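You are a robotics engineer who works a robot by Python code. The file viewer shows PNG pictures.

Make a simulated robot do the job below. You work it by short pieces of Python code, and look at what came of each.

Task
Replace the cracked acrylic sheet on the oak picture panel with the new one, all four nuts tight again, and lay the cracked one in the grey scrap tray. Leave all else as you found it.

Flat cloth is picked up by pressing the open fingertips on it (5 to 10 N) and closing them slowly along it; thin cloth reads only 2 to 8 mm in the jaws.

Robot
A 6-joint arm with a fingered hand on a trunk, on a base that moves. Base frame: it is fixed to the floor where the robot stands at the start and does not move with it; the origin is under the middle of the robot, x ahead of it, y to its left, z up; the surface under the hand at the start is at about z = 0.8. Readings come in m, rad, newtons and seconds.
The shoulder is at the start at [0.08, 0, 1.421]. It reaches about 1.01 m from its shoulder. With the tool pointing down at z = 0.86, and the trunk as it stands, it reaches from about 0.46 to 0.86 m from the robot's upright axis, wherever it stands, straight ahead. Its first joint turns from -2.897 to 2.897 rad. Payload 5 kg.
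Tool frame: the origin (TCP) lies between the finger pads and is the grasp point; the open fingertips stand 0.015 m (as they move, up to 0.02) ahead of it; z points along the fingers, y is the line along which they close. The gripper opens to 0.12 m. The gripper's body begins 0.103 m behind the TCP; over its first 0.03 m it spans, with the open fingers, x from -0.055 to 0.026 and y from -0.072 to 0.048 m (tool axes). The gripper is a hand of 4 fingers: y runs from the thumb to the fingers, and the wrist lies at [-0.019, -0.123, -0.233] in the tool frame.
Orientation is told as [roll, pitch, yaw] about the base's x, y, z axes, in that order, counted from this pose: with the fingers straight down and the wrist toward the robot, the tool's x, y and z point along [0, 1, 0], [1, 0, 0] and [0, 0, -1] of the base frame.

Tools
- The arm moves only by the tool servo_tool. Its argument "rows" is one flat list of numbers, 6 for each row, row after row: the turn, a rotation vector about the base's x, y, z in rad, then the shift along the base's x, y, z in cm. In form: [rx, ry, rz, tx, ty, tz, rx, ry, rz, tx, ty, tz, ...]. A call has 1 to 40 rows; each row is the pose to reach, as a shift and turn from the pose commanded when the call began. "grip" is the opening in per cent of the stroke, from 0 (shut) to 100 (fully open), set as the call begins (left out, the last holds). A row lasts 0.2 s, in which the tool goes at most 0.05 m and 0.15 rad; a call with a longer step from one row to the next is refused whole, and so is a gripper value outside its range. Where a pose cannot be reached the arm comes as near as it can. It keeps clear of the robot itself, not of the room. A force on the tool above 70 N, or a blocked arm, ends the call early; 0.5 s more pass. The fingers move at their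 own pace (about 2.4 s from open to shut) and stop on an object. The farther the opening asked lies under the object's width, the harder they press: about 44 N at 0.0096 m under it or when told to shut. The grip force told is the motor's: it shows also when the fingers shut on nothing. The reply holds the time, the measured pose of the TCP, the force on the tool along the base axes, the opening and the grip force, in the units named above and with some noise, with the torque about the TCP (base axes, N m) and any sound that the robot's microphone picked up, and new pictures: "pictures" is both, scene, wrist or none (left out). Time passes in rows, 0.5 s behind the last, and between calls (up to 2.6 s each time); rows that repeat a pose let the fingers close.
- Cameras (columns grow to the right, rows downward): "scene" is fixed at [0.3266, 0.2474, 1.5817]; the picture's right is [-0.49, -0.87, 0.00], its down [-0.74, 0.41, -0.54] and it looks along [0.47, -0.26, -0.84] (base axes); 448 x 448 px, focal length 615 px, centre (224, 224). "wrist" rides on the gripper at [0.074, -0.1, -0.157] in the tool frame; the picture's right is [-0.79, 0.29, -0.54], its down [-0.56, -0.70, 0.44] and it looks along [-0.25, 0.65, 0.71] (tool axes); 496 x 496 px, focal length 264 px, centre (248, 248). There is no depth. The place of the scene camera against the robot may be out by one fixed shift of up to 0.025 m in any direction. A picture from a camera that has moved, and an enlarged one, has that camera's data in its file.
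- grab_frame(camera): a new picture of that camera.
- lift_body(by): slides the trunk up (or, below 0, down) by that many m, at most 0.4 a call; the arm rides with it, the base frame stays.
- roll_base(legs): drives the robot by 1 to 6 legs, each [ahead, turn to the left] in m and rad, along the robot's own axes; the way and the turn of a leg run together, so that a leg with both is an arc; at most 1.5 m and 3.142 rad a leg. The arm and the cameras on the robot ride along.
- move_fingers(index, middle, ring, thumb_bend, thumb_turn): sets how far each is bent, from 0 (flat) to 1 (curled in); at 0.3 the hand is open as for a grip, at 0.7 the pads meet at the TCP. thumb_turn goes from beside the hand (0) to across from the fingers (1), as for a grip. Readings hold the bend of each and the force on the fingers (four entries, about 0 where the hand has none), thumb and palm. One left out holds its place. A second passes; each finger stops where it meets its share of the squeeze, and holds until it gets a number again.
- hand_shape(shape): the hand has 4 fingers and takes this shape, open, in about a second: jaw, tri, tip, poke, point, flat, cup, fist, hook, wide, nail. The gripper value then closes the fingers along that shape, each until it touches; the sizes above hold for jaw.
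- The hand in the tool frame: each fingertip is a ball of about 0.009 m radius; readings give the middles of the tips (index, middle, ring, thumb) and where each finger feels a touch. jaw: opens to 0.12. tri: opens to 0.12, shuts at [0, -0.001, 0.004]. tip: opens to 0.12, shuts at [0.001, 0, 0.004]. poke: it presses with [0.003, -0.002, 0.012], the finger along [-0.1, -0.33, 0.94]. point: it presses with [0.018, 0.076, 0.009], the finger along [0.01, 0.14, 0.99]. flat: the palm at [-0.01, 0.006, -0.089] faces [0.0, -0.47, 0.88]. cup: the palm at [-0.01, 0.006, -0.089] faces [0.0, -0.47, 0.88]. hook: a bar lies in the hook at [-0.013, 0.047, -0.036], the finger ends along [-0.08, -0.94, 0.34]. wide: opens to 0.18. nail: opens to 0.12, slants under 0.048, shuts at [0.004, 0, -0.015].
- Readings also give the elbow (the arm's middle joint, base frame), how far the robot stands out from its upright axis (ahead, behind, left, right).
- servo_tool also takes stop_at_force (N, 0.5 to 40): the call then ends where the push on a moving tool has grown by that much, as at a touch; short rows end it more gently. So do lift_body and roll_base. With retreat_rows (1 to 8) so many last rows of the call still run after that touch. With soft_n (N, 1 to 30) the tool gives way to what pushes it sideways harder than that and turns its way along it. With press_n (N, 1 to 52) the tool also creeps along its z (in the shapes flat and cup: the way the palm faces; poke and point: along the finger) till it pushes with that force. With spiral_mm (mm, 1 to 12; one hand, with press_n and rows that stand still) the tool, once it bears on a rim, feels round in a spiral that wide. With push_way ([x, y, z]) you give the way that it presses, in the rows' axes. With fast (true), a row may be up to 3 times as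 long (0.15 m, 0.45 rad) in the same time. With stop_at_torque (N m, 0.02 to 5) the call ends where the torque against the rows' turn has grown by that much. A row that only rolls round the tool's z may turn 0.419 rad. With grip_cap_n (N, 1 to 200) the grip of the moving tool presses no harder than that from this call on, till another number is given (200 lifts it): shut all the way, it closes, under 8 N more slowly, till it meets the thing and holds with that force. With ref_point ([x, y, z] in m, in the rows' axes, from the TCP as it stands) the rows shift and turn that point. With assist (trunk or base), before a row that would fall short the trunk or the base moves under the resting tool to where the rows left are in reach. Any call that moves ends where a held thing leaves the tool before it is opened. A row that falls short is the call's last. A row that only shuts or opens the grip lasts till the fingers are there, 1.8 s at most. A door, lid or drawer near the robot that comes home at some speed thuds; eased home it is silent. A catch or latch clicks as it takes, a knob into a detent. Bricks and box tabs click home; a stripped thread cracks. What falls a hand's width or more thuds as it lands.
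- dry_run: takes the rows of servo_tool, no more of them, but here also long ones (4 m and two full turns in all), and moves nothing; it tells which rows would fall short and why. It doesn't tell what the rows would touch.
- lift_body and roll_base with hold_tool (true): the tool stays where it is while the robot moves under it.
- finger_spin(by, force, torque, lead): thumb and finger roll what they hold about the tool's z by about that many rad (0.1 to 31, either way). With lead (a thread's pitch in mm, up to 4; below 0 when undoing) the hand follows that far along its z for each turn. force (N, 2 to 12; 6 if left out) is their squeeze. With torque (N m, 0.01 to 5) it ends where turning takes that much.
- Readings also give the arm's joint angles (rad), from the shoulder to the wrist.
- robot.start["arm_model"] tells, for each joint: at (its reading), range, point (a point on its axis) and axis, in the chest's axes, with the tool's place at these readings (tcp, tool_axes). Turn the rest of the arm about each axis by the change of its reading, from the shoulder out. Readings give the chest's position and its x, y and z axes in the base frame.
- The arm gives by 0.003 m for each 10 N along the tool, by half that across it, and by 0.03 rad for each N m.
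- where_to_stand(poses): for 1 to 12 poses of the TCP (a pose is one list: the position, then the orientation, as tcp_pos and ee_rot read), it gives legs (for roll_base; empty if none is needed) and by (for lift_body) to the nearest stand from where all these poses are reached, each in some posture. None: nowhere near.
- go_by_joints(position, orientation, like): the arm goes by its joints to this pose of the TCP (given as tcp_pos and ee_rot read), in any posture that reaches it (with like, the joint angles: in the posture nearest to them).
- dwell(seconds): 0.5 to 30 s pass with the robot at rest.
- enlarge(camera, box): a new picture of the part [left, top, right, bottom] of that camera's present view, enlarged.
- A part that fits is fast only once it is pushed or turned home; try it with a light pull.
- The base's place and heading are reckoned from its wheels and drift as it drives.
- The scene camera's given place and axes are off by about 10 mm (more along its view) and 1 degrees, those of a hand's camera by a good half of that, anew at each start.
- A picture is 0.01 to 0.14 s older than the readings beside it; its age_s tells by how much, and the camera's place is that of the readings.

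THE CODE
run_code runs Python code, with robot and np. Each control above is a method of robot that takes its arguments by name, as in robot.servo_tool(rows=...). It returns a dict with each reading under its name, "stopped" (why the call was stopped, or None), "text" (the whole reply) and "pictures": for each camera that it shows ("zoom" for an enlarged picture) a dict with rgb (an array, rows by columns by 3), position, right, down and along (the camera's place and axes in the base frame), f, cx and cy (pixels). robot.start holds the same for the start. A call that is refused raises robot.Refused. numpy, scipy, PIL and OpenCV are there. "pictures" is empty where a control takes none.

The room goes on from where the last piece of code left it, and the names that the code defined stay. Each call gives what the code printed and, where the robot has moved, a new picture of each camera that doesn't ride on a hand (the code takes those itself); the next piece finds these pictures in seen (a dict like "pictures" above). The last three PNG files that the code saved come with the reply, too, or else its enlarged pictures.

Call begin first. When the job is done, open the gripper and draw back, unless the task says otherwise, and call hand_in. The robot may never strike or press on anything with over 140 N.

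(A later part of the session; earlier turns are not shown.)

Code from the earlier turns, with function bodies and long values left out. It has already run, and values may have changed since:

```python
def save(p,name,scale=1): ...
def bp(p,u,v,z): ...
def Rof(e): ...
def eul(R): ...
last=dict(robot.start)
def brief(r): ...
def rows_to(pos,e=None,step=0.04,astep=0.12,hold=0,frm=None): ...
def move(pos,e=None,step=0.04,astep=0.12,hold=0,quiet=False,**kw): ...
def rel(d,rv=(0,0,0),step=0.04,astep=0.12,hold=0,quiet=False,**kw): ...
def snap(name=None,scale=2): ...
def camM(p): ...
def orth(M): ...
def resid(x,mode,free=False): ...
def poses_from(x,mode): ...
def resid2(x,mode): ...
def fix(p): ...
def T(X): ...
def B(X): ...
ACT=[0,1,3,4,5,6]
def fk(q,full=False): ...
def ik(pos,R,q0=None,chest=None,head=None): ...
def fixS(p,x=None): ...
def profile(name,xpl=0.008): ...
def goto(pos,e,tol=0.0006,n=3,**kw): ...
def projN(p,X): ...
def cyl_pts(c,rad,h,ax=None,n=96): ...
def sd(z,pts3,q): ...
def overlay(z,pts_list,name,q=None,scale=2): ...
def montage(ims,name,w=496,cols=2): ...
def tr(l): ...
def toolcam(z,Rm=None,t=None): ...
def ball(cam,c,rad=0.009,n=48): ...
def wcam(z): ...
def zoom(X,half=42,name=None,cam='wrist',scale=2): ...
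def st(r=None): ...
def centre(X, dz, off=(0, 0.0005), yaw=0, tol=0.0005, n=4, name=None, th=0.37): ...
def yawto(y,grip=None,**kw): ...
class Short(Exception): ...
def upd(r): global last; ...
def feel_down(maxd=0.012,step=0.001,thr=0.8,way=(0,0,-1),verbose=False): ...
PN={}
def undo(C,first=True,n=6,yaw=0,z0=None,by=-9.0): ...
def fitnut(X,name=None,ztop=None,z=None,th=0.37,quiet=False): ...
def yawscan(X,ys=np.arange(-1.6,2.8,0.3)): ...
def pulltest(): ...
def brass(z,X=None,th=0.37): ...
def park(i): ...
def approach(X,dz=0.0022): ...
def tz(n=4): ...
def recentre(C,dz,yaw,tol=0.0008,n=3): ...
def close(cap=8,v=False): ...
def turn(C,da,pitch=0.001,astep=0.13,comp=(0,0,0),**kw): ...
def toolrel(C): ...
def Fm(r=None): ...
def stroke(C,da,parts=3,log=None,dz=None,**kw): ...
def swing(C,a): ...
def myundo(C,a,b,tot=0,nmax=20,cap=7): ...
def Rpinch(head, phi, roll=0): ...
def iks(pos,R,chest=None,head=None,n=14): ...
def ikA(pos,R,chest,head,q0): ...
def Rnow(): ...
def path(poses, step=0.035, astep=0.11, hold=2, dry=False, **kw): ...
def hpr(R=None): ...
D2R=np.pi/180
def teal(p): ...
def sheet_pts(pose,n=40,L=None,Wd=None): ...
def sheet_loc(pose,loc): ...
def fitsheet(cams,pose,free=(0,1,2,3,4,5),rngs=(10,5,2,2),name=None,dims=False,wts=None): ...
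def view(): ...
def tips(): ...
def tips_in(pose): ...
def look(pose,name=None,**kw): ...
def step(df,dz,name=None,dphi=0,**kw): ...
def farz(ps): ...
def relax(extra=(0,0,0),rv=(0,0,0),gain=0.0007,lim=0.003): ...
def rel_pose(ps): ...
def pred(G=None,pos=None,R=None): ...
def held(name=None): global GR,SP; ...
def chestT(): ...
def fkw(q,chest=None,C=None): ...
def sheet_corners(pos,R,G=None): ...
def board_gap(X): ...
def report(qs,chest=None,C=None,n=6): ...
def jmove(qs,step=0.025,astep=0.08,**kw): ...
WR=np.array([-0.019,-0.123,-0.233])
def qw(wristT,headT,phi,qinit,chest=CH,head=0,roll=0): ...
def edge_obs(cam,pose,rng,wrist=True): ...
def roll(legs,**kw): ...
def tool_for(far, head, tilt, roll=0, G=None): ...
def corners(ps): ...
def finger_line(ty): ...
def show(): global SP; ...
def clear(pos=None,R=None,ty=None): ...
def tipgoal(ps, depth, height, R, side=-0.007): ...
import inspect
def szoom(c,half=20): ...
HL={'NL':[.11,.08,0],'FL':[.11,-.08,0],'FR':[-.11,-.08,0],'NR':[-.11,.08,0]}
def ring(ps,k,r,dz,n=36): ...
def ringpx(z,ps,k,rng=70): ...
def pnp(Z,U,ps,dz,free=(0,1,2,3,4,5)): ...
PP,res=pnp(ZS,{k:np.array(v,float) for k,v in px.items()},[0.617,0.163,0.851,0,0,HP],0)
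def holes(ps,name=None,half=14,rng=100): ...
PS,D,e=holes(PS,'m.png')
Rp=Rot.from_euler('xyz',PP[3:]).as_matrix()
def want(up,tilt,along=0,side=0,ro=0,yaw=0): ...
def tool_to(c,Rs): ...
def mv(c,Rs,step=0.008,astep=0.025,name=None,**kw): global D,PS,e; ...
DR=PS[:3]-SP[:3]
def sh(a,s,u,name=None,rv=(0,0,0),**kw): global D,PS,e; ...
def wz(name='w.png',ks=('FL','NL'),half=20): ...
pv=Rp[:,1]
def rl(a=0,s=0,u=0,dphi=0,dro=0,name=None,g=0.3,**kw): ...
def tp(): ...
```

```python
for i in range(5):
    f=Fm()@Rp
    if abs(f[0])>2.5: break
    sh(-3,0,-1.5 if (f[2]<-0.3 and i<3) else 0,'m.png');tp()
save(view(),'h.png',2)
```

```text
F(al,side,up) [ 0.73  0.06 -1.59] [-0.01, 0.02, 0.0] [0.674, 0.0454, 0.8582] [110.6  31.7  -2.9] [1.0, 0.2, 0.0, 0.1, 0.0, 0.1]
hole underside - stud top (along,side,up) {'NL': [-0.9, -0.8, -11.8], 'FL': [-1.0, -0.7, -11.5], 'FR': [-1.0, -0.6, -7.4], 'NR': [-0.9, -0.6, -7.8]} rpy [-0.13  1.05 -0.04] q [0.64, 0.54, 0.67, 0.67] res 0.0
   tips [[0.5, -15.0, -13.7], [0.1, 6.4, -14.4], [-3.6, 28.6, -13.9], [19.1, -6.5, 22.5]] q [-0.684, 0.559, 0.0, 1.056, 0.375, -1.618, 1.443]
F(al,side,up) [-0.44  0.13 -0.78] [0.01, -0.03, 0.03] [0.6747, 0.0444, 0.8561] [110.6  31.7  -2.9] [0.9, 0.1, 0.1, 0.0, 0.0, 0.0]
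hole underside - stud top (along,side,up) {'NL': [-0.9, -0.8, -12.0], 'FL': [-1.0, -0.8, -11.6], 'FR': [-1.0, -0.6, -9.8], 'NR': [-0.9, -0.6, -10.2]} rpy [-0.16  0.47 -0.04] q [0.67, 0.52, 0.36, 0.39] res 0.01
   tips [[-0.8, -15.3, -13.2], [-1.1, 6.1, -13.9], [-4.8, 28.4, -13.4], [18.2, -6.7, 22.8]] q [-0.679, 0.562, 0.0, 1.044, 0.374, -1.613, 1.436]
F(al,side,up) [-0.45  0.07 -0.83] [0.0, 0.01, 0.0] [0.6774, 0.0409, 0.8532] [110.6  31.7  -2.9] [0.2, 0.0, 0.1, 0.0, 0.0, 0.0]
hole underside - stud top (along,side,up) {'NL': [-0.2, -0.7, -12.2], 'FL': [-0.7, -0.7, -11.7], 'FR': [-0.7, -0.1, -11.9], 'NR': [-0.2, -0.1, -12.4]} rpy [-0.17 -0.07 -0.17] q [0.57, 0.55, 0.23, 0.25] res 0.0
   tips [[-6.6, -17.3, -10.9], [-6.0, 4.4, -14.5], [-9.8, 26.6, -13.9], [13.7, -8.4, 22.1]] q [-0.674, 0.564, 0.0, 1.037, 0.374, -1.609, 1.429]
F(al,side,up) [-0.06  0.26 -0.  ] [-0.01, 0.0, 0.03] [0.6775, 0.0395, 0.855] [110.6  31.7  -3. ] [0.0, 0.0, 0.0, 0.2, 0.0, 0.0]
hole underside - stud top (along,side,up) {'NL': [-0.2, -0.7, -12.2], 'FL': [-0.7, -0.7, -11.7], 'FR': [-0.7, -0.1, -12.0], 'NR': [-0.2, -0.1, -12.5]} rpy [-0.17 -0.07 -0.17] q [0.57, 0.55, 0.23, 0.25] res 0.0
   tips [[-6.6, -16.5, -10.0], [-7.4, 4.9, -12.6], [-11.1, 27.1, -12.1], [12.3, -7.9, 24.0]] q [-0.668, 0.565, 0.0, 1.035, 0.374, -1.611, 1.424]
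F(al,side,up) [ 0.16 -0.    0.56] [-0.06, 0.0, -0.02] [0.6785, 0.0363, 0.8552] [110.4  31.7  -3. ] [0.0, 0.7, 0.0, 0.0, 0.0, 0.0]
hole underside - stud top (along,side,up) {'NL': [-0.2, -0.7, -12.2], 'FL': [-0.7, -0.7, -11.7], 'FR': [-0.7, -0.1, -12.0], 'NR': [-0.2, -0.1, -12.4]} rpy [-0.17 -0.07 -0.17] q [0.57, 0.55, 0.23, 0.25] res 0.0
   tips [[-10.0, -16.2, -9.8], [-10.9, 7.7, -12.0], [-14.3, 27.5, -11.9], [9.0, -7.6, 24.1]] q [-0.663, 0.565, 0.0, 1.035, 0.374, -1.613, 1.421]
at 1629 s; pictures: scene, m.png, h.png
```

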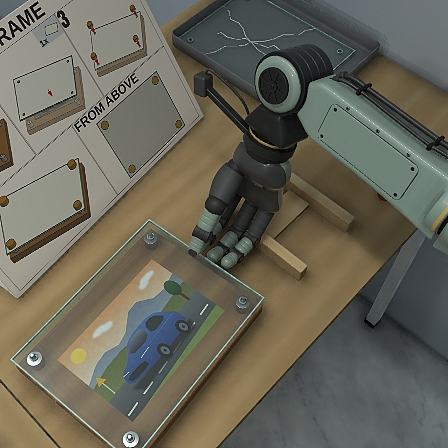

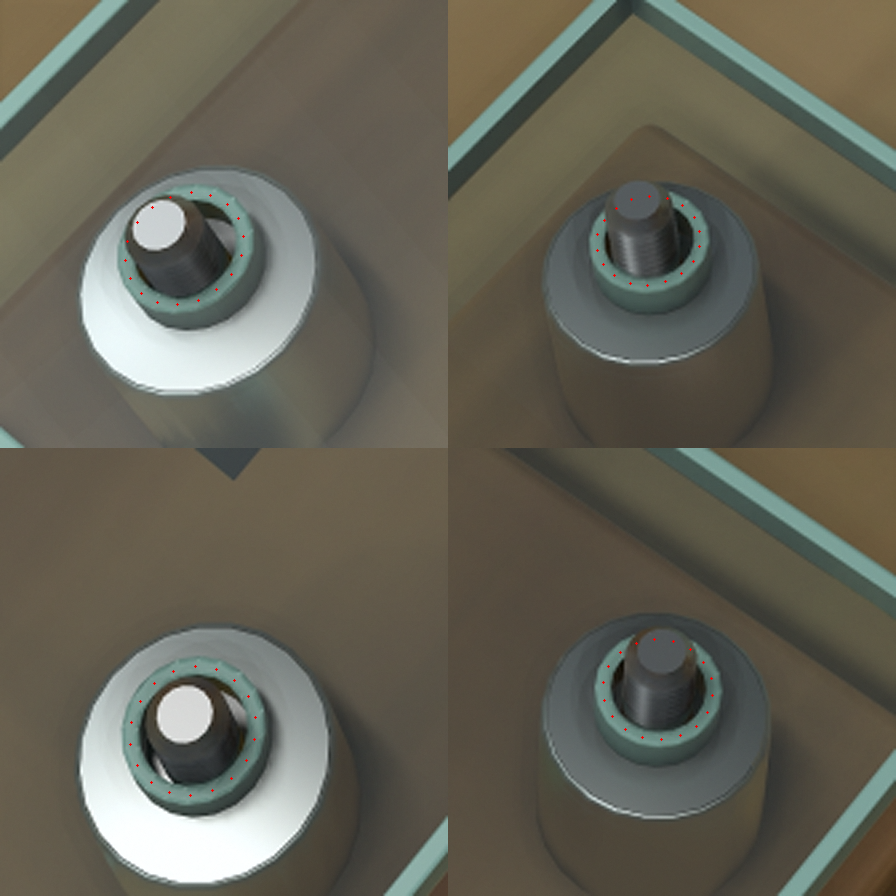

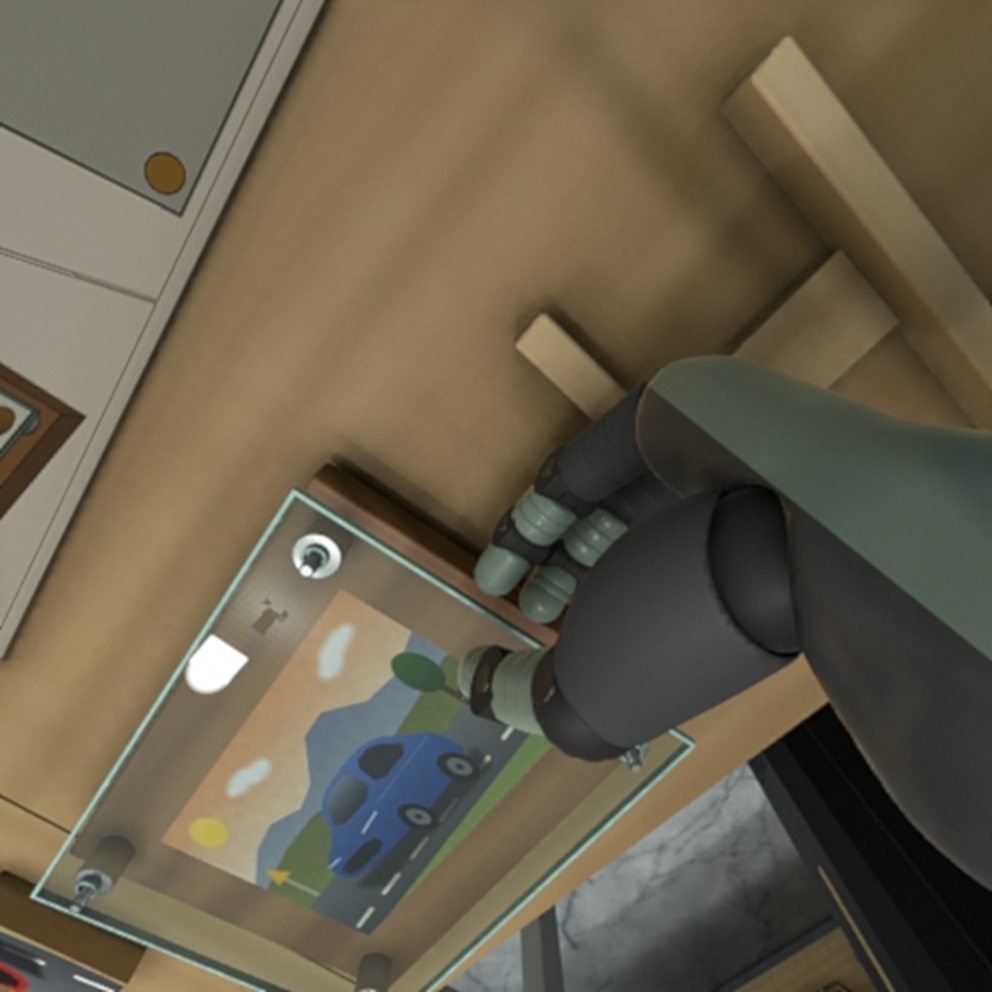

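```python
sh(-3,0,4);tp()
sh(-2,0,8);tp()
rel([0,0,0.03],step=0.01,hold=2)
rel([0,0,0.08],step=0.02,hold=2)
PS,D,e=holes(PS,'m.png')
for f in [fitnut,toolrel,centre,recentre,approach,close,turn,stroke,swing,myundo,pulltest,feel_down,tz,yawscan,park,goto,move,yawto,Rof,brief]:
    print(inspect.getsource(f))
```

```text
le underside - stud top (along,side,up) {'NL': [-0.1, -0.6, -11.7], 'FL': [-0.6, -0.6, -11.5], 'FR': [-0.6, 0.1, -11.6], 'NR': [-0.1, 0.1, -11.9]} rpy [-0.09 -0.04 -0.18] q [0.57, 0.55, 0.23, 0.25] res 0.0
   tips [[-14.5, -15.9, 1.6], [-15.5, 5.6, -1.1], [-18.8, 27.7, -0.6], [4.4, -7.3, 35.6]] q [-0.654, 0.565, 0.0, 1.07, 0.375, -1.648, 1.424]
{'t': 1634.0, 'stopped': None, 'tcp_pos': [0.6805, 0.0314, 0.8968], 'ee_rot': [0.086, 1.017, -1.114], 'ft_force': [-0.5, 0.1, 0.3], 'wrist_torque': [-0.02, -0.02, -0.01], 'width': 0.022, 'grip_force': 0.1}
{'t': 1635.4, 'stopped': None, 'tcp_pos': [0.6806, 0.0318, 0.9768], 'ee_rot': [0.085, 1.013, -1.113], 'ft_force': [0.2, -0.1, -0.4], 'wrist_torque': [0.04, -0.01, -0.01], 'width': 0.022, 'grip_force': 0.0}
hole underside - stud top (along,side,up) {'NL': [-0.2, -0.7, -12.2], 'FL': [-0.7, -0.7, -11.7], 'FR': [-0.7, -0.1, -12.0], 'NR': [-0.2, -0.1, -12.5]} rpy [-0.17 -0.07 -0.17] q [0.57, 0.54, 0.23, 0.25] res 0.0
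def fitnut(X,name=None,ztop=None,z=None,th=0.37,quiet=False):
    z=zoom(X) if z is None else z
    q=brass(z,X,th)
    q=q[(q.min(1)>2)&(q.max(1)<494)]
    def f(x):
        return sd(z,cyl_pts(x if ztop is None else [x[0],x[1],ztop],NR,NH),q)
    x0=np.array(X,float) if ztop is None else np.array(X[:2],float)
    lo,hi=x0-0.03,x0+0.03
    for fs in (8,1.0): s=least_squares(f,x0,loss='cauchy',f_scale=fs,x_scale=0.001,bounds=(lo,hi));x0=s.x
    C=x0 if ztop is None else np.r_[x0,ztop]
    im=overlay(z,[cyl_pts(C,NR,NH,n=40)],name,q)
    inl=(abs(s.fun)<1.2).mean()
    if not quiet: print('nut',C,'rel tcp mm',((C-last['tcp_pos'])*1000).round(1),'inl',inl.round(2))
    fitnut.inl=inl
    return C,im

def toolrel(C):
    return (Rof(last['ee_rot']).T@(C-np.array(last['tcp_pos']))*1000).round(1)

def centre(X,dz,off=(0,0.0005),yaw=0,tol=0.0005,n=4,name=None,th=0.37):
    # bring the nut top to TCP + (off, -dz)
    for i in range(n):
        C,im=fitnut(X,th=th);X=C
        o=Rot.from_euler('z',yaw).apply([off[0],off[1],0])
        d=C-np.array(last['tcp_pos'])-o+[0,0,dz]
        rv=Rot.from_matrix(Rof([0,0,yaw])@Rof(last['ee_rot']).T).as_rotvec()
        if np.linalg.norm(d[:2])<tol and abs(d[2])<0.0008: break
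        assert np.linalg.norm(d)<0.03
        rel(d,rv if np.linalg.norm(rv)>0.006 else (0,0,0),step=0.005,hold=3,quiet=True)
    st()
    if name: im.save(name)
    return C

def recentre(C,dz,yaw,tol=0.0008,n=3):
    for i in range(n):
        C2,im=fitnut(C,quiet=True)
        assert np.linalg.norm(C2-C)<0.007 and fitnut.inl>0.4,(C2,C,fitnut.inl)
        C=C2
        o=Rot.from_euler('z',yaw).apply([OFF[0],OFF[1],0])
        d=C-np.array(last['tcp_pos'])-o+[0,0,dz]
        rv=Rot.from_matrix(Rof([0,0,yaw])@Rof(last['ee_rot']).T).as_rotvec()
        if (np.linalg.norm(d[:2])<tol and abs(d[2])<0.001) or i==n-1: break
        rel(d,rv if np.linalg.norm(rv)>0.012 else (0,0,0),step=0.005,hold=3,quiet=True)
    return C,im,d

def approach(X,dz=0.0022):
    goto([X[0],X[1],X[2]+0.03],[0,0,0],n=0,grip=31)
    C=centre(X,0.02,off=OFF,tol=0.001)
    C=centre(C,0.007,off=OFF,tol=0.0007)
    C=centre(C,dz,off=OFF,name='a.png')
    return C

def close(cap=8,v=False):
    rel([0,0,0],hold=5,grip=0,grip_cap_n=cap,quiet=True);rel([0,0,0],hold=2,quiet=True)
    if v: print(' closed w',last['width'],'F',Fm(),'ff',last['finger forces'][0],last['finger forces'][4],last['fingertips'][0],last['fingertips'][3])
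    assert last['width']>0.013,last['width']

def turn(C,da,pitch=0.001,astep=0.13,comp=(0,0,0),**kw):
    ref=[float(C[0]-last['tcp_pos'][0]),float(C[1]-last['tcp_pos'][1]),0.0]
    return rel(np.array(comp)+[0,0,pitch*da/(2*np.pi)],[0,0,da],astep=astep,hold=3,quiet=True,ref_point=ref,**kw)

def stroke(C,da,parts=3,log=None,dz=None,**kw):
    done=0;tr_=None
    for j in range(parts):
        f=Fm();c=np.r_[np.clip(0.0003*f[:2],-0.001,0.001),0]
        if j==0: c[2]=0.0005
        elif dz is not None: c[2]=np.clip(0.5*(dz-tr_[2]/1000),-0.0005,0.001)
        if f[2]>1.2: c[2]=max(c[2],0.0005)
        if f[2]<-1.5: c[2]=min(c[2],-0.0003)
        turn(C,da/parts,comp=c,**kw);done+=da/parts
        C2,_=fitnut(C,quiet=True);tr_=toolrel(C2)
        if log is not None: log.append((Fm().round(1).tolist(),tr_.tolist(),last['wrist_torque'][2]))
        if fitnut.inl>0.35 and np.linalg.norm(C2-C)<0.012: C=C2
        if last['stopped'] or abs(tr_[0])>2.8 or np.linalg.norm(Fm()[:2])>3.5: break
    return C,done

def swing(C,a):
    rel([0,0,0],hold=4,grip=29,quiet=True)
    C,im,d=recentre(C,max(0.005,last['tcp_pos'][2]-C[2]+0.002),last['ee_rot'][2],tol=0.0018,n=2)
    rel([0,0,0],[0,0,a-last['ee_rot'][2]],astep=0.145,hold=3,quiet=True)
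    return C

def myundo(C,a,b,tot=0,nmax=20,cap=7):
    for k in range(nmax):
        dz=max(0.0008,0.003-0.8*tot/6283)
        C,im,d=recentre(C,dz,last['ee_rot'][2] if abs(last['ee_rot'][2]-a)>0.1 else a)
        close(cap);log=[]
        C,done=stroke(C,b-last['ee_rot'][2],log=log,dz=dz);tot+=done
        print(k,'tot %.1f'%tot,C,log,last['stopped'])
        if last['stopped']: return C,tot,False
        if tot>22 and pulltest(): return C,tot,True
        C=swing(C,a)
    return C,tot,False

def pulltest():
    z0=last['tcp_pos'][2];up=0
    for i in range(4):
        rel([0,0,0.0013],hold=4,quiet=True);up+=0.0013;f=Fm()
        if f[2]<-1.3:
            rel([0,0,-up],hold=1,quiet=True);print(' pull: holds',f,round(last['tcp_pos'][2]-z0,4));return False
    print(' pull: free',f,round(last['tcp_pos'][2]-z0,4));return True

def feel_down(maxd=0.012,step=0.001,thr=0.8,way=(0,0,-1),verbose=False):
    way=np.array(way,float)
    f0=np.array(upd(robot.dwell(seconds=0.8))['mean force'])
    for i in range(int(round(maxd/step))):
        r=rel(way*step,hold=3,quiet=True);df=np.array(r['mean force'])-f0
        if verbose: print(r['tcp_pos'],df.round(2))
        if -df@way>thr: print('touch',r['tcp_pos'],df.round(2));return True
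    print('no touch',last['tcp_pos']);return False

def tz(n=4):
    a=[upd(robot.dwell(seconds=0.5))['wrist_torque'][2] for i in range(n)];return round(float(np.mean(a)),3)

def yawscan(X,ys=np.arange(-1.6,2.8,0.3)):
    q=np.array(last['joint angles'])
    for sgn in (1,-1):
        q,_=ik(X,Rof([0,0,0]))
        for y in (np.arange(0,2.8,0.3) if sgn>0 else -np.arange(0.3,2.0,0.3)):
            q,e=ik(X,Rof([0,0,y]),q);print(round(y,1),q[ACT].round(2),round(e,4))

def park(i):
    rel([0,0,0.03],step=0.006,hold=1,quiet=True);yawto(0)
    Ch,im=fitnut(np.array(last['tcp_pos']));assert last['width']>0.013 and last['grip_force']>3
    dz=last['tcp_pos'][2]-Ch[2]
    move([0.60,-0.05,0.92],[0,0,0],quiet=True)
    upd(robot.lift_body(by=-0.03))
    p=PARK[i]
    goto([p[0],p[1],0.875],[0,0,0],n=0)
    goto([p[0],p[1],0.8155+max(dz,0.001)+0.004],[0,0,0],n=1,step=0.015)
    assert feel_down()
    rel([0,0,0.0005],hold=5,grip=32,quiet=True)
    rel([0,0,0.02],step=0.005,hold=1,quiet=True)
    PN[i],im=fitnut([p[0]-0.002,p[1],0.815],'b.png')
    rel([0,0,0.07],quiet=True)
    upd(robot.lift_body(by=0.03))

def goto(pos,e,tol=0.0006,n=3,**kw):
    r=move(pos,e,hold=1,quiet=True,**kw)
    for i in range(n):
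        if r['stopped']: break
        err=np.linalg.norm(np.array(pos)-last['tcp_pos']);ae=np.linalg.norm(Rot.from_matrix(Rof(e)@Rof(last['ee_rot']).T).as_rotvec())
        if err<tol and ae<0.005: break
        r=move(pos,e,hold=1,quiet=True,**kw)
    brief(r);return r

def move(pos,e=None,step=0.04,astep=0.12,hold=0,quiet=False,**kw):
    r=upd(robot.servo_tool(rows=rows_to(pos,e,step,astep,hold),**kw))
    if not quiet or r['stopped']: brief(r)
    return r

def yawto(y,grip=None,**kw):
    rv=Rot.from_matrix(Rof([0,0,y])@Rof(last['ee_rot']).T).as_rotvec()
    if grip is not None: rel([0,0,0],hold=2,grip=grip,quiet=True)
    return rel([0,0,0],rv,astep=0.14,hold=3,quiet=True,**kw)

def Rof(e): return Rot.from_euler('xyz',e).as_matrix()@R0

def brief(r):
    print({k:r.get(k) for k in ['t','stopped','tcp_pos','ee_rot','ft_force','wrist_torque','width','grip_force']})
at 1635 s; pictures: scene, m.png
```

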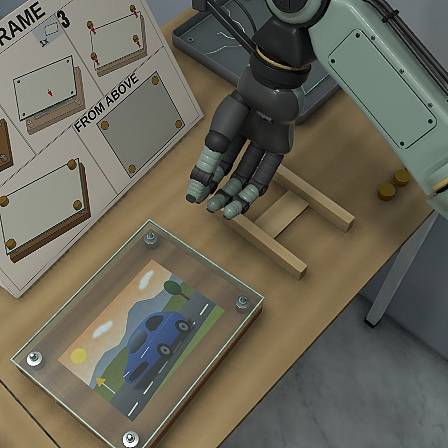

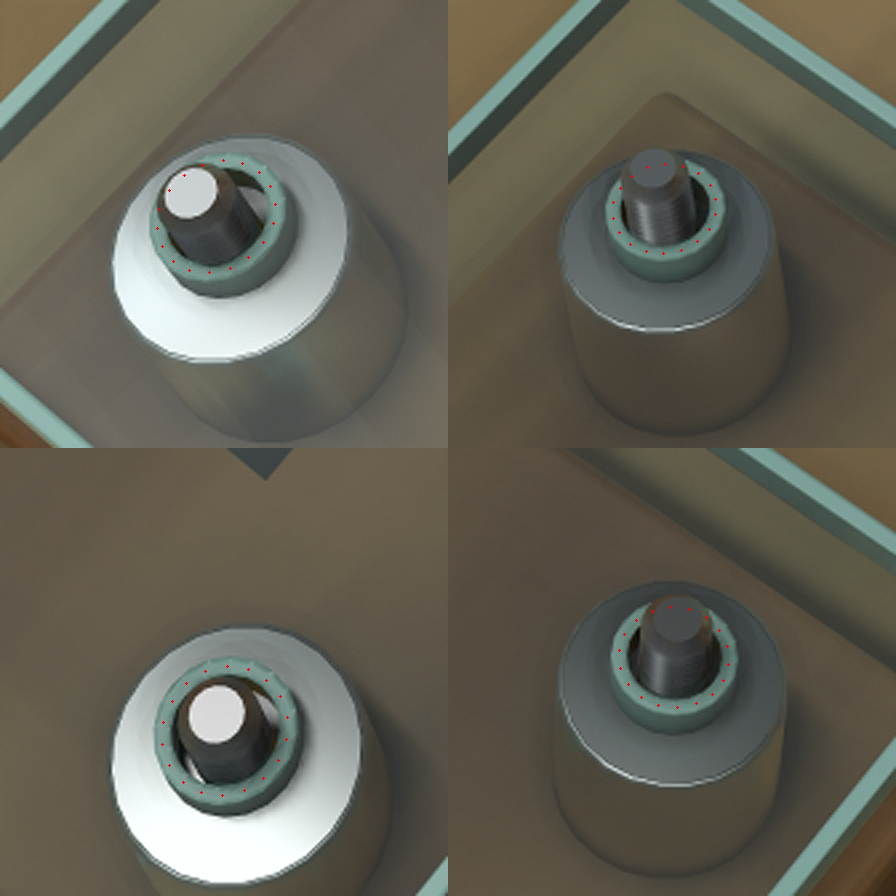

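```python
print(last['chest position'],robot.start['chest position'],last['joint angles'],last['robot x, y, heading'])
ST={k:sheet_loc(PP,HL[k])[0]-DR for k in HL};print(ST,DR)
q=np.array(last['joint angles']);p0=np.array(last['tcp_pos'])
for s in np.linspace(0,1,7)[1:]:
    R=Rpinch((110.5+35*s)*D2R,(32+58*s)*D2R);p=p0+(np.array([0.64,-0.05,0.97])-p0)*s
    q,e_=ik(p,R,q);print(q[ACT].round(2),round(e_,4),eul(R).round(2),T(p+R@WR).round(3))
qd=q.copy()
ch=np.array(last['chest position'])
for k,X in list(ST.items())+[('P0',[0.6844,-0.38,0.816]),('P3',[0.652,-0.27,0.816])]:
  for dzc in (0,-0.08):
    X=np.array(X)+[0,0,0.01 if len(k)==2 and k[0]!='P' else 0];o=[]
    q0,_=ik(X,Rof([0,0,0]),qd,ch+[0,0,dzc],-0.434)
    for sg in (-1,1):
        q=q0
        for y in np.arange(0,3.6,0.1)*sg:
            q2,e_=ik(X,Rof([0,0,y]),q,ch+[0,0,dzc],-0.434)
            if e_>1e-3 or q2[3]<0.4 or abs(q2[5])>1.93 or abs(q2[6])>2.85: break
            q=q2
        o.append((round(y-0.1*sg,1),q[ACT].round(2).tolist()))
    print(k,dzc,q0[ACT].round(2),o)
```

```text
[0.0526, -0.1991, 1.4336] [-0.001, 0.0, 1.4208] [-0.656, 0.597, 0.0, 1.337, 0.4, -1.925, 1.541] [0.0509, -0.2004, -0.434]
{'NL': array([0.5007, 0.2264, 0.8566]), 'FL': array([0.6476, 0.29  , 0.8557]), 'FR': array([0.735 , 0.0882, 0.8569]), 'NR': array([0.5882, 0.0246, 0.8578])} [ 0.0016  0.0066 -0.0054]
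[-0.71  0.62  1.36  0.21 -2.01  1.47] 0.0 [-0.    0.84 -1.11] [ 0.644 -0.279  1.222]
[-0.76  0.59  1.44  0.04 -2.01  1.34] 0.0067 [ 0.    0.67 -1.01] [ 0.632 -0.248  1.233]
[-0.81  0.54  1.53 -0.15 -2.01  1.21] 0.0052 [ 0.    0.51 -0.91] [ 0.611 -0.218  1.237]
[-0.87  0.49  1.62 -0.32 -1.99  1.09] 0.0 [-0.    0.34 -0.81] [ 0.582 -0.191  1.233]
[-0.92  0.4   1.72 -0.47 -1.9   0.98] 0.0 [ 0.    0.17 -0.7 ] [ 0.546 -0.169  1.221]
[-0.97  0.3   1.83 -0.59 -1.78  0.9 ] 0.0 [ 0.   0.  -0.6] [ 0.505 -0.154  1.203]
NL 0 [-1.48  0.33  1.47 -0.55 -1.46  1.02] [(np.float64(-1.4), [-1.48, 0.91, 0.43, -0.41, -1.84, 2.44]), (np.float64(2.8), [-1.15, 0.86, 0.53, 0.56, -1.72, -2.09])]
NL -0.08 [-1.48  0.38  1.66 -0.55 -1.67  0.89] [(np.float64(-0.5), [-1.53, 0.51, 1.44, -0.69, -1.89, 1.35]), (np.float64(2.5), [-1.12, 0.7, 1.12, 0.67, -1.91, -1.61])]
FL 0 [-1.33  0.75  0.74 -0.55 -1.12  1.05] [(np.float64(-0.2), [-1.36, 0.86, 0.53, -0.63, -1.16, 1.32]), (np.float64(1.5), [-1.08, 0.9, 0.46, 0.58, -0.98, -1.1])]
FL -0.08 [-1.33  0.74  1.04 -0.5  -1.36  0.9 ] [(np.float64(-0.5), [-1.38, 0.96, 0.6, -0.64, -1.49, 1.48]), (np.float64(1.8), [-1.06, 1.0, 0.52, 0.62, -1.3, -1.28])]
FR 0 [-0.99  0.5   1.19 -0.35 -1.15  0.61] [(np.float64(-0.9), [-1.1, 0.83, 0.59, -0.65, -1.45, 1.66]), (np.float64(1.6), [-0.74, 0.87, 0.51, 0.66, -1.26, -1.47])]
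FR -0.08 [-0.99  0.54  1.4  -0.33 -1.38  0.52] [(np.float64(-1.2), [-1.1, 0.96, 0.6, -0.62, -1.74, 1.81]), (np.float64(1.9), [-0.74, 1.0, 0.52, 0.65, -1.55, -1.62])]
NR 0 [-1.04  0.1   1.78 -0.36 -1.35  0.59] [(np.float64(-1.1), [-1.18, 0.38, 1.39, -0.66, -1.89, 1.67]), (np.float64(2.4), [-0.76, 0.58, 1.06, 0.6, -1.93, -1.95])]
NR -0.08 [-1.04  0.17  1.97 -0.35 -1.59  0.5 ] [(np.float64(-0.7), [-1.17, 0.32, 1.76, -0.68, -1.89, 1.15]), (np.float64(1.8), [-0.71, 0.43, 1.58, 0.69, -1.9, -1.26])]
P0 0 [-0.07  0.22  1.48  0.24 -1.1  -0.41] [(np.float64(-2.4), [-0.36, 0.82, 0.45, -0.46, -1.73, 2.36]), (np.float64(1.5), [0.01, 0.77, 0.57, 0.59, -1.59, -2.01])]
P0 -0.08 [-0.07  0.24  1.68  0.22 -1.32 -0.35] [(np.float64(-1.9), [-0.39, 0.53, 1.23, -0.65, -1.9, 1.68]), (np.float64(2.0), [-0.05, 0.91, 0.52, 0.45, -1.9, -2.34])]
P3 0 [-0.29  0.07  1.67  0.09 -1.1  -0.15] [(np.float64(-2.1), [-0.57, 0.53, 1.0, -0.53, -1.91, 2.15]), (np.float64(2.4), [-0.27, 0.83, 0.44, 0.34, -1.82, -2.58])]
P3 -0.08 [-0.29  0.1   1.87  0.09 -1.33 -0.13] [(np.float64(-1.6), [-0.6, 0.37, 1.5, -0.68, -1.92, 1.54]), (np.float64(1.6), [-0.15, 0.51, 1.27, 0.66, -1.92, -1.69])]
at 1635 s; pictures: none, as the robot has not moved
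```

```python
r=upd(robot.lift_body(by=0.08,hold_tool=True));print(r['joint angles'],r['tcp_pos'])
p0=np.array(last['tcp_pos']);poses=[];q=np.array(last['joint angles'])
for s in np.linspace(0,1,7)[1:]:
    R=Rpinch((110.5+35*s)*D2R,(32+58*s)*D2R);p=p0+(np.array([0.64,-0.05,0.96])-p0)*s
    q,e_=ik(p,R,q);print(q[ACT].round(2),round(e_,4));poses.append((p,R))
path(poses,step=0.02,astep=0.07)
yawto(0);st()
r=upd(robot.hand_shape(shape='tip'));rel([0,0,0],hold=8,grip=31,quiet=True);st()
r=upd(robot.lift_body(by=-0.11,hold_tool=True));print(r['joint angles'],r['tcp_pos'],r['chest position'])
save(view(),'h.png',2)
```

```text
[-0.656, 0.565, 0.0, 1.152, 0.379, -1.724, 1.456] [0.6809, 0.0321, 0.9786]
[-0.71  0.57  1.19  0.2  -1.8   1.43] 0.0
[-0.76  0.54  1.27  0.03 -1.82  1.34] 0.0
[-0.81  0.49  1.36 -0.14 -1.82  1.25] 0.0
[-0.87  0.42  1.46 -0.3  -1.77  1.16] 0.0
[-0.92  0.33  1.56 -0.44 -1.69  1.09] 0.0
[-0.97  0.23  1.64 -0.58 -1.57  1.04] 0.0
tcp [0.6394, -0.0498, 0.9591] head/phi/roll [-143.2   89.8   71.6] q [-0.967, 0.232, 0.0, 1.646, -0.579, -1.571, 1.045] F [-0.02  0.09  0.1 ] None
t 1643.1 tcp [0.6396, -0.0499, 0.9587] [0.007, -0.002, -0.003] F [0.42, 0.2, -0.01] T [-0.01, 0.01, 0.0] w 0.022 g 0.2 ff [0.2, 0.0, 0.0, 0.0, 0.0, 0.1] tips [0.0079, 0.0182, 0.0051] [0.0005, -0.0209, 0.0032] stopped None
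    stops so far : 2
t 1648.1 tcp [0.6395, -0.0501, 0.9586] [0.007, 0.0, -0.003] F [-0.01, 0.04, 0.04] T [0.0, 0.01, 0.0] w 0.0383 g 0.0 ff [0.0, 0.0, 0.1, 0.1, 0.0, 0.0] tips [-0.0004, 0.0281, 0.0048] [0.0001, -0.0279, 0.003] stopped None
    stops so far : 2
[-0.827, 0.23, 0.0, 1.995, -0.23, -1.611, 0.314] [0.6391, -0.0501, 0.9584] [0.0523, -0.199, 1.4029]
at 1650 s; pictures: scene, h.png
```

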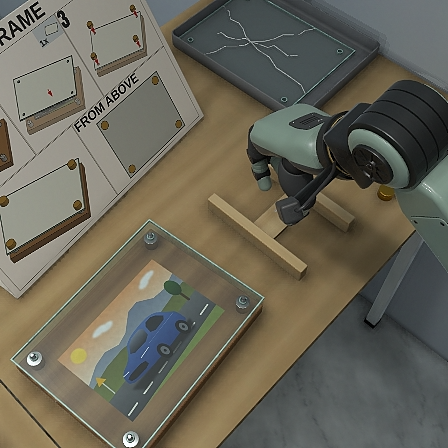

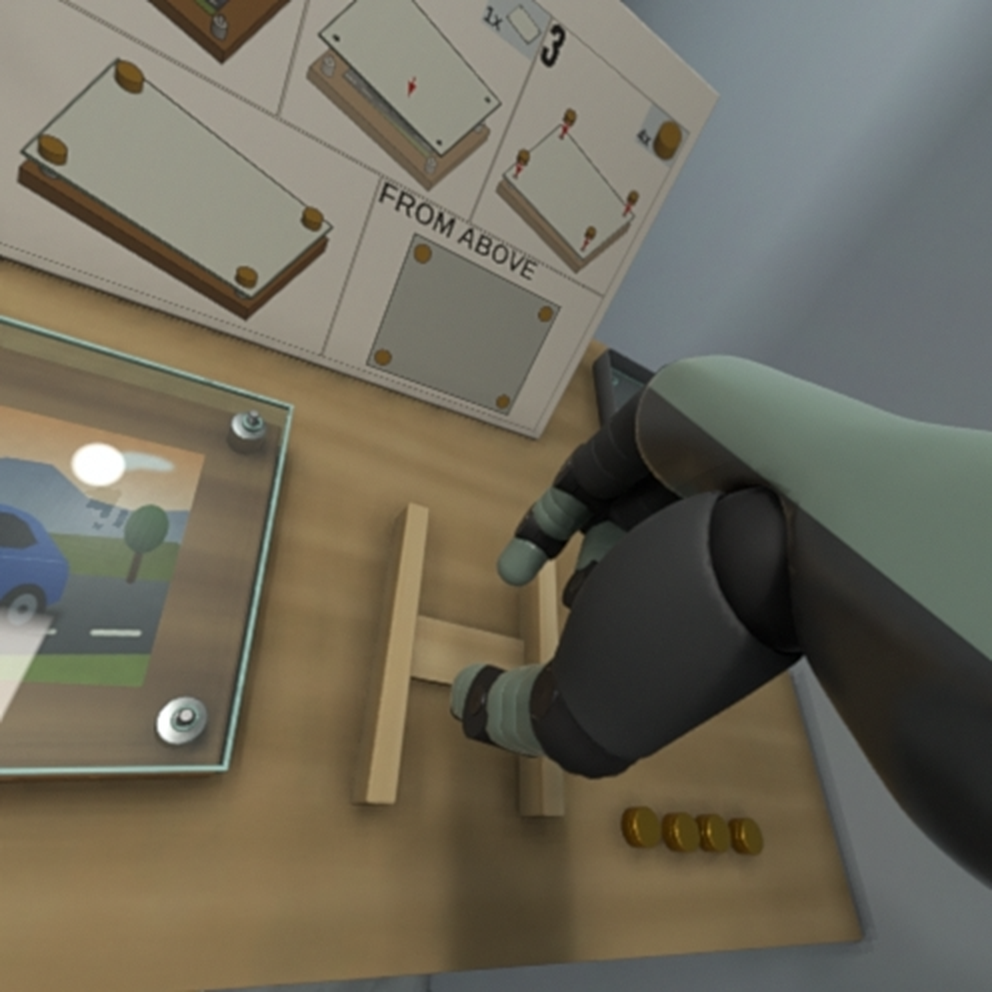

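```python
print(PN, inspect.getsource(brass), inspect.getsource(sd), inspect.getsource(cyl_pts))
V=view();X=bp(V,319,409,0.815);print(X)
goto([0.652,-0.27,0.90],[0,0,0],n=1)
V=view();save(V,'h.png',2)
C,im=fitnut([0.650,-0.269,0.815],'a.png')
```

```text
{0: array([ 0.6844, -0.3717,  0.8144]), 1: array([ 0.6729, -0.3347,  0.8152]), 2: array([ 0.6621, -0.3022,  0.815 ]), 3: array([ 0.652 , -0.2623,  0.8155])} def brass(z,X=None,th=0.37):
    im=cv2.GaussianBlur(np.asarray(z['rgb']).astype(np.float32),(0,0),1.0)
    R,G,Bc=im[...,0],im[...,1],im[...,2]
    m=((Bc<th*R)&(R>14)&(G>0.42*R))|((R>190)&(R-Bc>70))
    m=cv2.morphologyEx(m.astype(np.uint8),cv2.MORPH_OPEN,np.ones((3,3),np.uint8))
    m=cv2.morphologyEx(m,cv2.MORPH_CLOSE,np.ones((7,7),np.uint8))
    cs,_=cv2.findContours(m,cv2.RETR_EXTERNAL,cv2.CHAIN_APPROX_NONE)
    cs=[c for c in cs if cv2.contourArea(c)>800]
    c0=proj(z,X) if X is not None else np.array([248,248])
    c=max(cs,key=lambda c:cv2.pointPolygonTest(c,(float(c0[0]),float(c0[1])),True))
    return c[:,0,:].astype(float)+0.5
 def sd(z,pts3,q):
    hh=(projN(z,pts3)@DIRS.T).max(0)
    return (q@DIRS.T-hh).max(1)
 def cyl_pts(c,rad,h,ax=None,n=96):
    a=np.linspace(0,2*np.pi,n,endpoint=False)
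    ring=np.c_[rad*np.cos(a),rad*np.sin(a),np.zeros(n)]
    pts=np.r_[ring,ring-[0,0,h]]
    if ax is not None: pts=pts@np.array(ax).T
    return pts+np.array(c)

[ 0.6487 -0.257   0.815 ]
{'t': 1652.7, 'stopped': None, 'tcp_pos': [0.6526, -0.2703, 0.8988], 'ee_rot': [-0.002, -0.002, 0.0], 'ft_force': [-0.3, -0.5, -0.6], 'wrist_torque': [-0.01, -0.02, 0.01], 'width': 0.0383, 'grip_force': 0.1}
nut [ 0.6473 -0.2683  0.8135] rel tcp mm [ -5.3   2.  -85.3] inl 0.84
at 1653 s; pictures: scene, h.png, a.png
```

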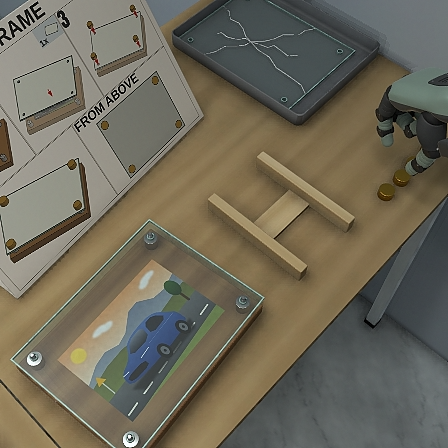

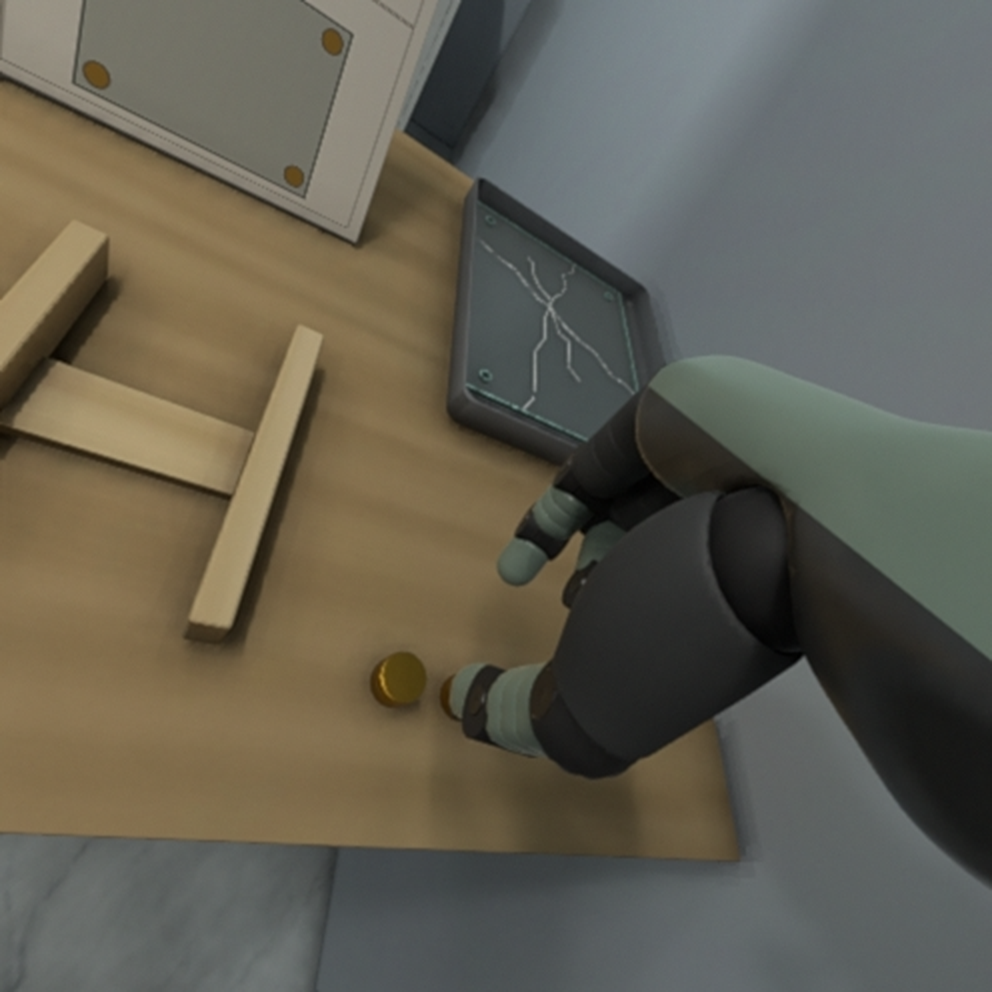

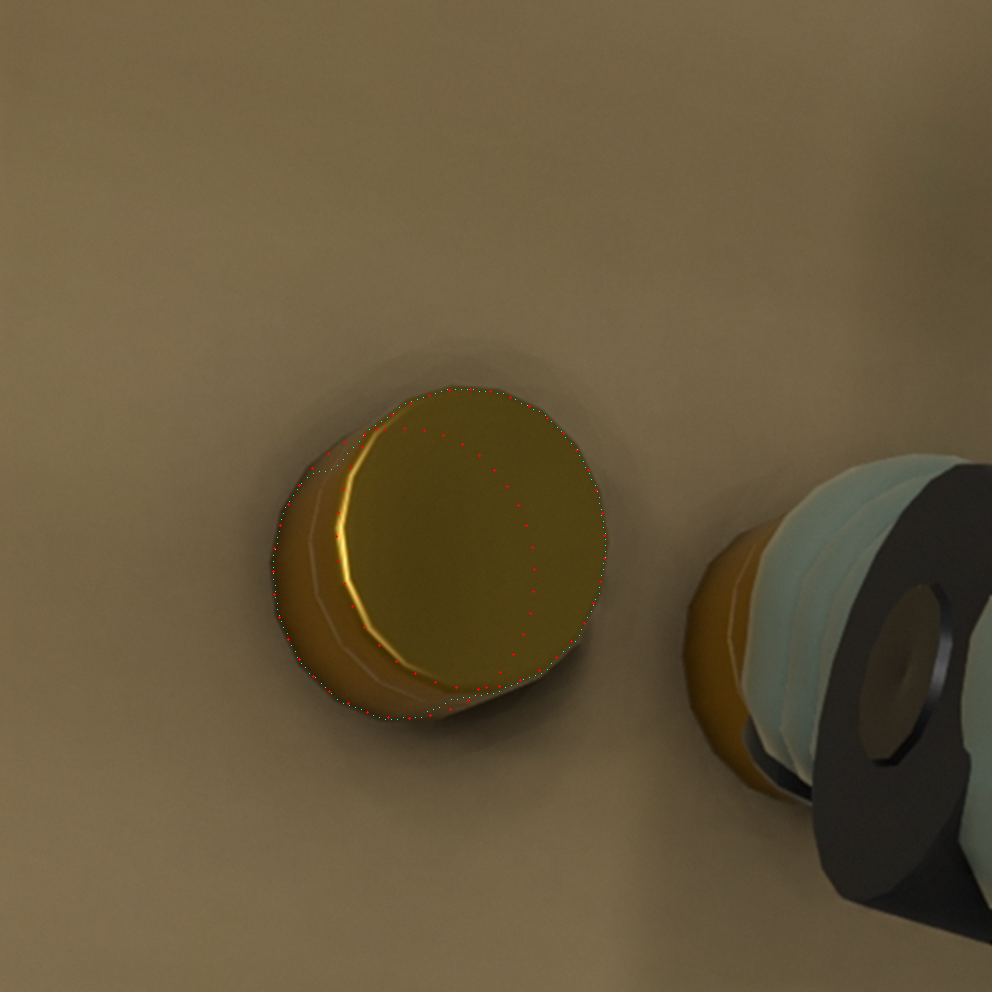

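```python
C=approach(np.array([C[0],C[1],0.815]),dz=0.0022)
close(9,v=True)
C2,im=fitnut(C,'a.png');print(toolrel(C2))
rel([0,0,0.02],step=0.005,hold=3,quiet=True);st()
C2,im=fitnut(C2+[0,0,0.02],'b.png');print(toolrel(C2))
```

```text
{'t': 1653.7, 'stopped': None, 'tcp_pos': [0.6478, -0.2689, 0.847], 'ee_rot': [0.002, 0.004, -0.001], 'ft_force': [-1.3, 0.8, 0.0], 'wrist_torque': [-0.02, 0.0, 0.05], 'width': 0.0383, 'grip_force': 0.0}
nut [ 0.6481 -0.2684  0.8154] rel tcp mm [  0.3   0.5 -31.6] inl 0.76
nut [ 0.6477 -0.2677  0.8147] rel tcp mm [ -0.2  -0.7 -20. ] inl 0.72
nut [ 0.6477 -0.2695  0.8149] rel tcp mm [ -1.1  -0.2 -19.9] inl 0.72
t 1655.8 tcp [0.6488, -0.2693, 0.8348] [0.002, 0.004, -0.001] F [0.16, -0.13, 0.38] T [0.01, 0.01, -0.02] w 0.0383 g 0.0 ff [0.0, 0.0, 0.0, 0.1, 0.0, 0.0] tips [0.0013, 0.0281, 0.005] [0.0001, -0.0279, 0.003] stopped None
    stops so far : 2
nut [ 0.6476 -0.2695  0.8151] rel tcp mm [ -1.2  -0.2 -19.7] inl 0.73
nut [ 0.6478 -0.27    0.8159] rel tcp mm [-0.  -0.  -7.3] inl 0.76
nut [ 0.6475 -0.2674  0.8139] rel tcp mm [-0.8  0.5 -7.2] inl 0.76
t 1658.0 tcp [0.6483, -0.2679, 0.8211] [0.002, 0.004, -0.001] F [0.05, 0.08, 0.21] T [0.02, 0.01, 0.01] w 0.0383 g 0.0 ff [0.0, 0.0, 0.0, 0.1, 0.0, 0.0] tips [0.0013, 0.0281, 0.005] [0.0001, -0.0279, 0.003] stopped None
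    stops so far : 2
nut [ 0.6474 -0.2674  0.8141] rel tcp mm [-0.9  0.5 -7. ] inl 0.78
nut [ 0.6479 -0.2699  0.8134] rel tcp mm [-1.3 -0.4 -2.1] inl 0.8
nut [ 0.6474 -0.2697  0.8141] rel tcp mm [-1.   0.5 -1.9] inl 0.79
t 1659.8 tcp [0.6484, -0.2702, 0.816] [0.002, 0.004, -0.001] F [-0.16, -0.02, 0.11] T [0.0, 0.01, 0.02] w 0.0383 g 0.0 ff [0.1, 0.0, 0.1, 0.0, 0.0, 0.0] tips [0.0013, 0.0281, 0.005] [0.0001, -0.0279, 0.003] stopped None
    stops so far : 2
 closed w 0.0212 F [-0.22  0.09  0.01] ff 8.1 8.3 [0.0007, 0.018, 0.0052] [0.0004, -0.0198, 0.0023]
nut [ 0.6464 -0.2699  0.8138] rel tcp mm [-2.   0.2 -2.2] inl 0.51
[ 0.2 -2.   2.2]
t 1664.4 tcp [0.6482, -0.2704, 0.8369] [0.002, 0.004, -0.001] F [-0.1, 0.08, 0.0] T [0.03, 0.0, -0.01] w 0.0212 g 9.0 ff [8.2, 0.0, 0.0, 0.1, 8.2, 0.1] tips [0.0007, 0.018, 0.0052] [0.0004, -0.0198, 0.0023] stopped None
    touch : [[0.0011, 0.0115, 0.0052], None, None, [-0.0003, -0.0124, 0.0037]]
    stops so far : 2
nut [ 0.6467 -0.2706  0.834 ] rel tcp mm [-1.5 -0.2 -2.9] inl 0.36
[-0.2 -1.5  2.9]
at 1664 s; pictures: scene, a.png, b.png
```

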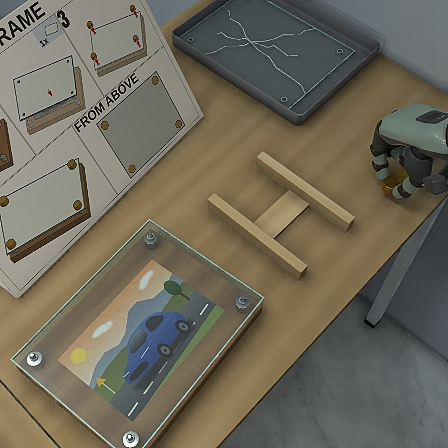

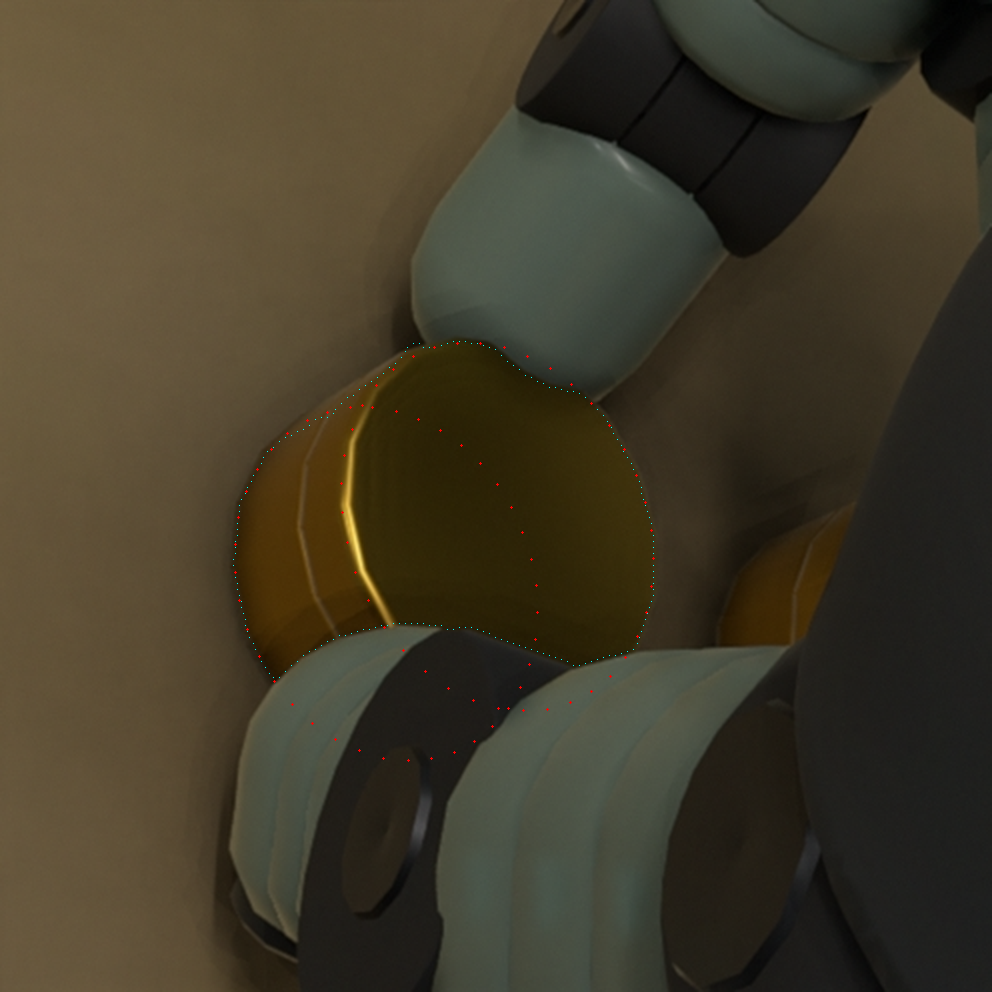

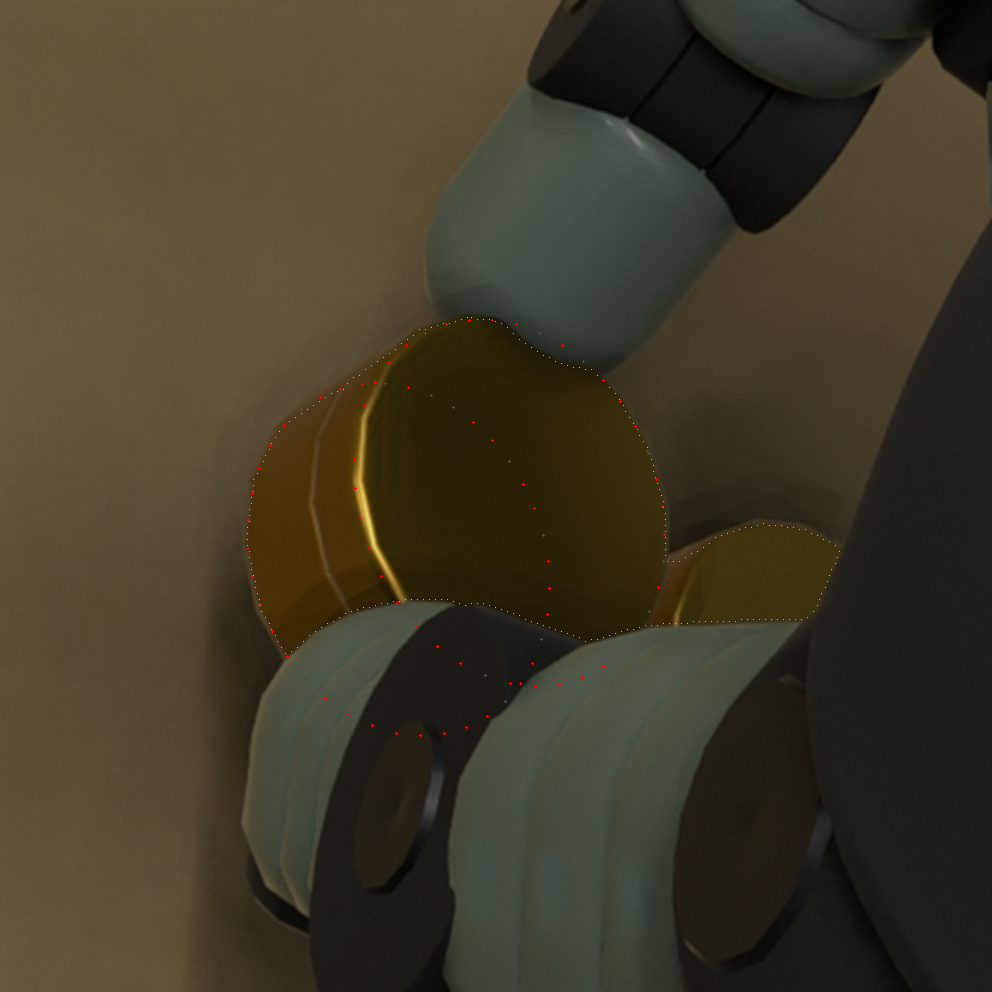

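```python
rel([0,0,0.075],step=0.015,quiet=True)
X=ST['FR']
move([0.68,-0.08,0.915],[0,0,0],step=0.025,quiet=True)
goto([X[0],X[1],0.90],[0,0,0],n=1,step=0.025)
def studzoom(X,half=16,name=None):
    z=zoom(X,half)
    a=np.linspace(0,2*np.pi,24,endpoint=False);c=np.c_[np.cos(a),np.sin(a),0*a]
    if name: overlay(z,[X+c[::2]*0.0021,X+c*0.01-[0,0,0.012]],name)
    return z
z1=studzoom(X,name='a.png')
C2,im=fitnut(np.array(last['tcp_pos'])-[0.0015,0,0.002],'b.png');print(toolrel(C2))
```

```text
{'t': 1671.2, 'stopped': None, 'tcp_pos': [0.7363, 0.0883, 0.8999], 'ee_rot': [-0.001, 0.003, -0.003], 'ft_force': [0.0, 0.3, -0.8], 'wrist_torque': [-0.01, 0.01, 0.02], 'width': 0.0196, 'grip_force': 9.2}
nut [0.735  0.0876 0.8965] rel tcp mm [-1.3 -0.7 -3.4] inl 0.48
[-0.7 -1.3  3.4]
at 1671 s; pictures: scene, a.png, b.png
```

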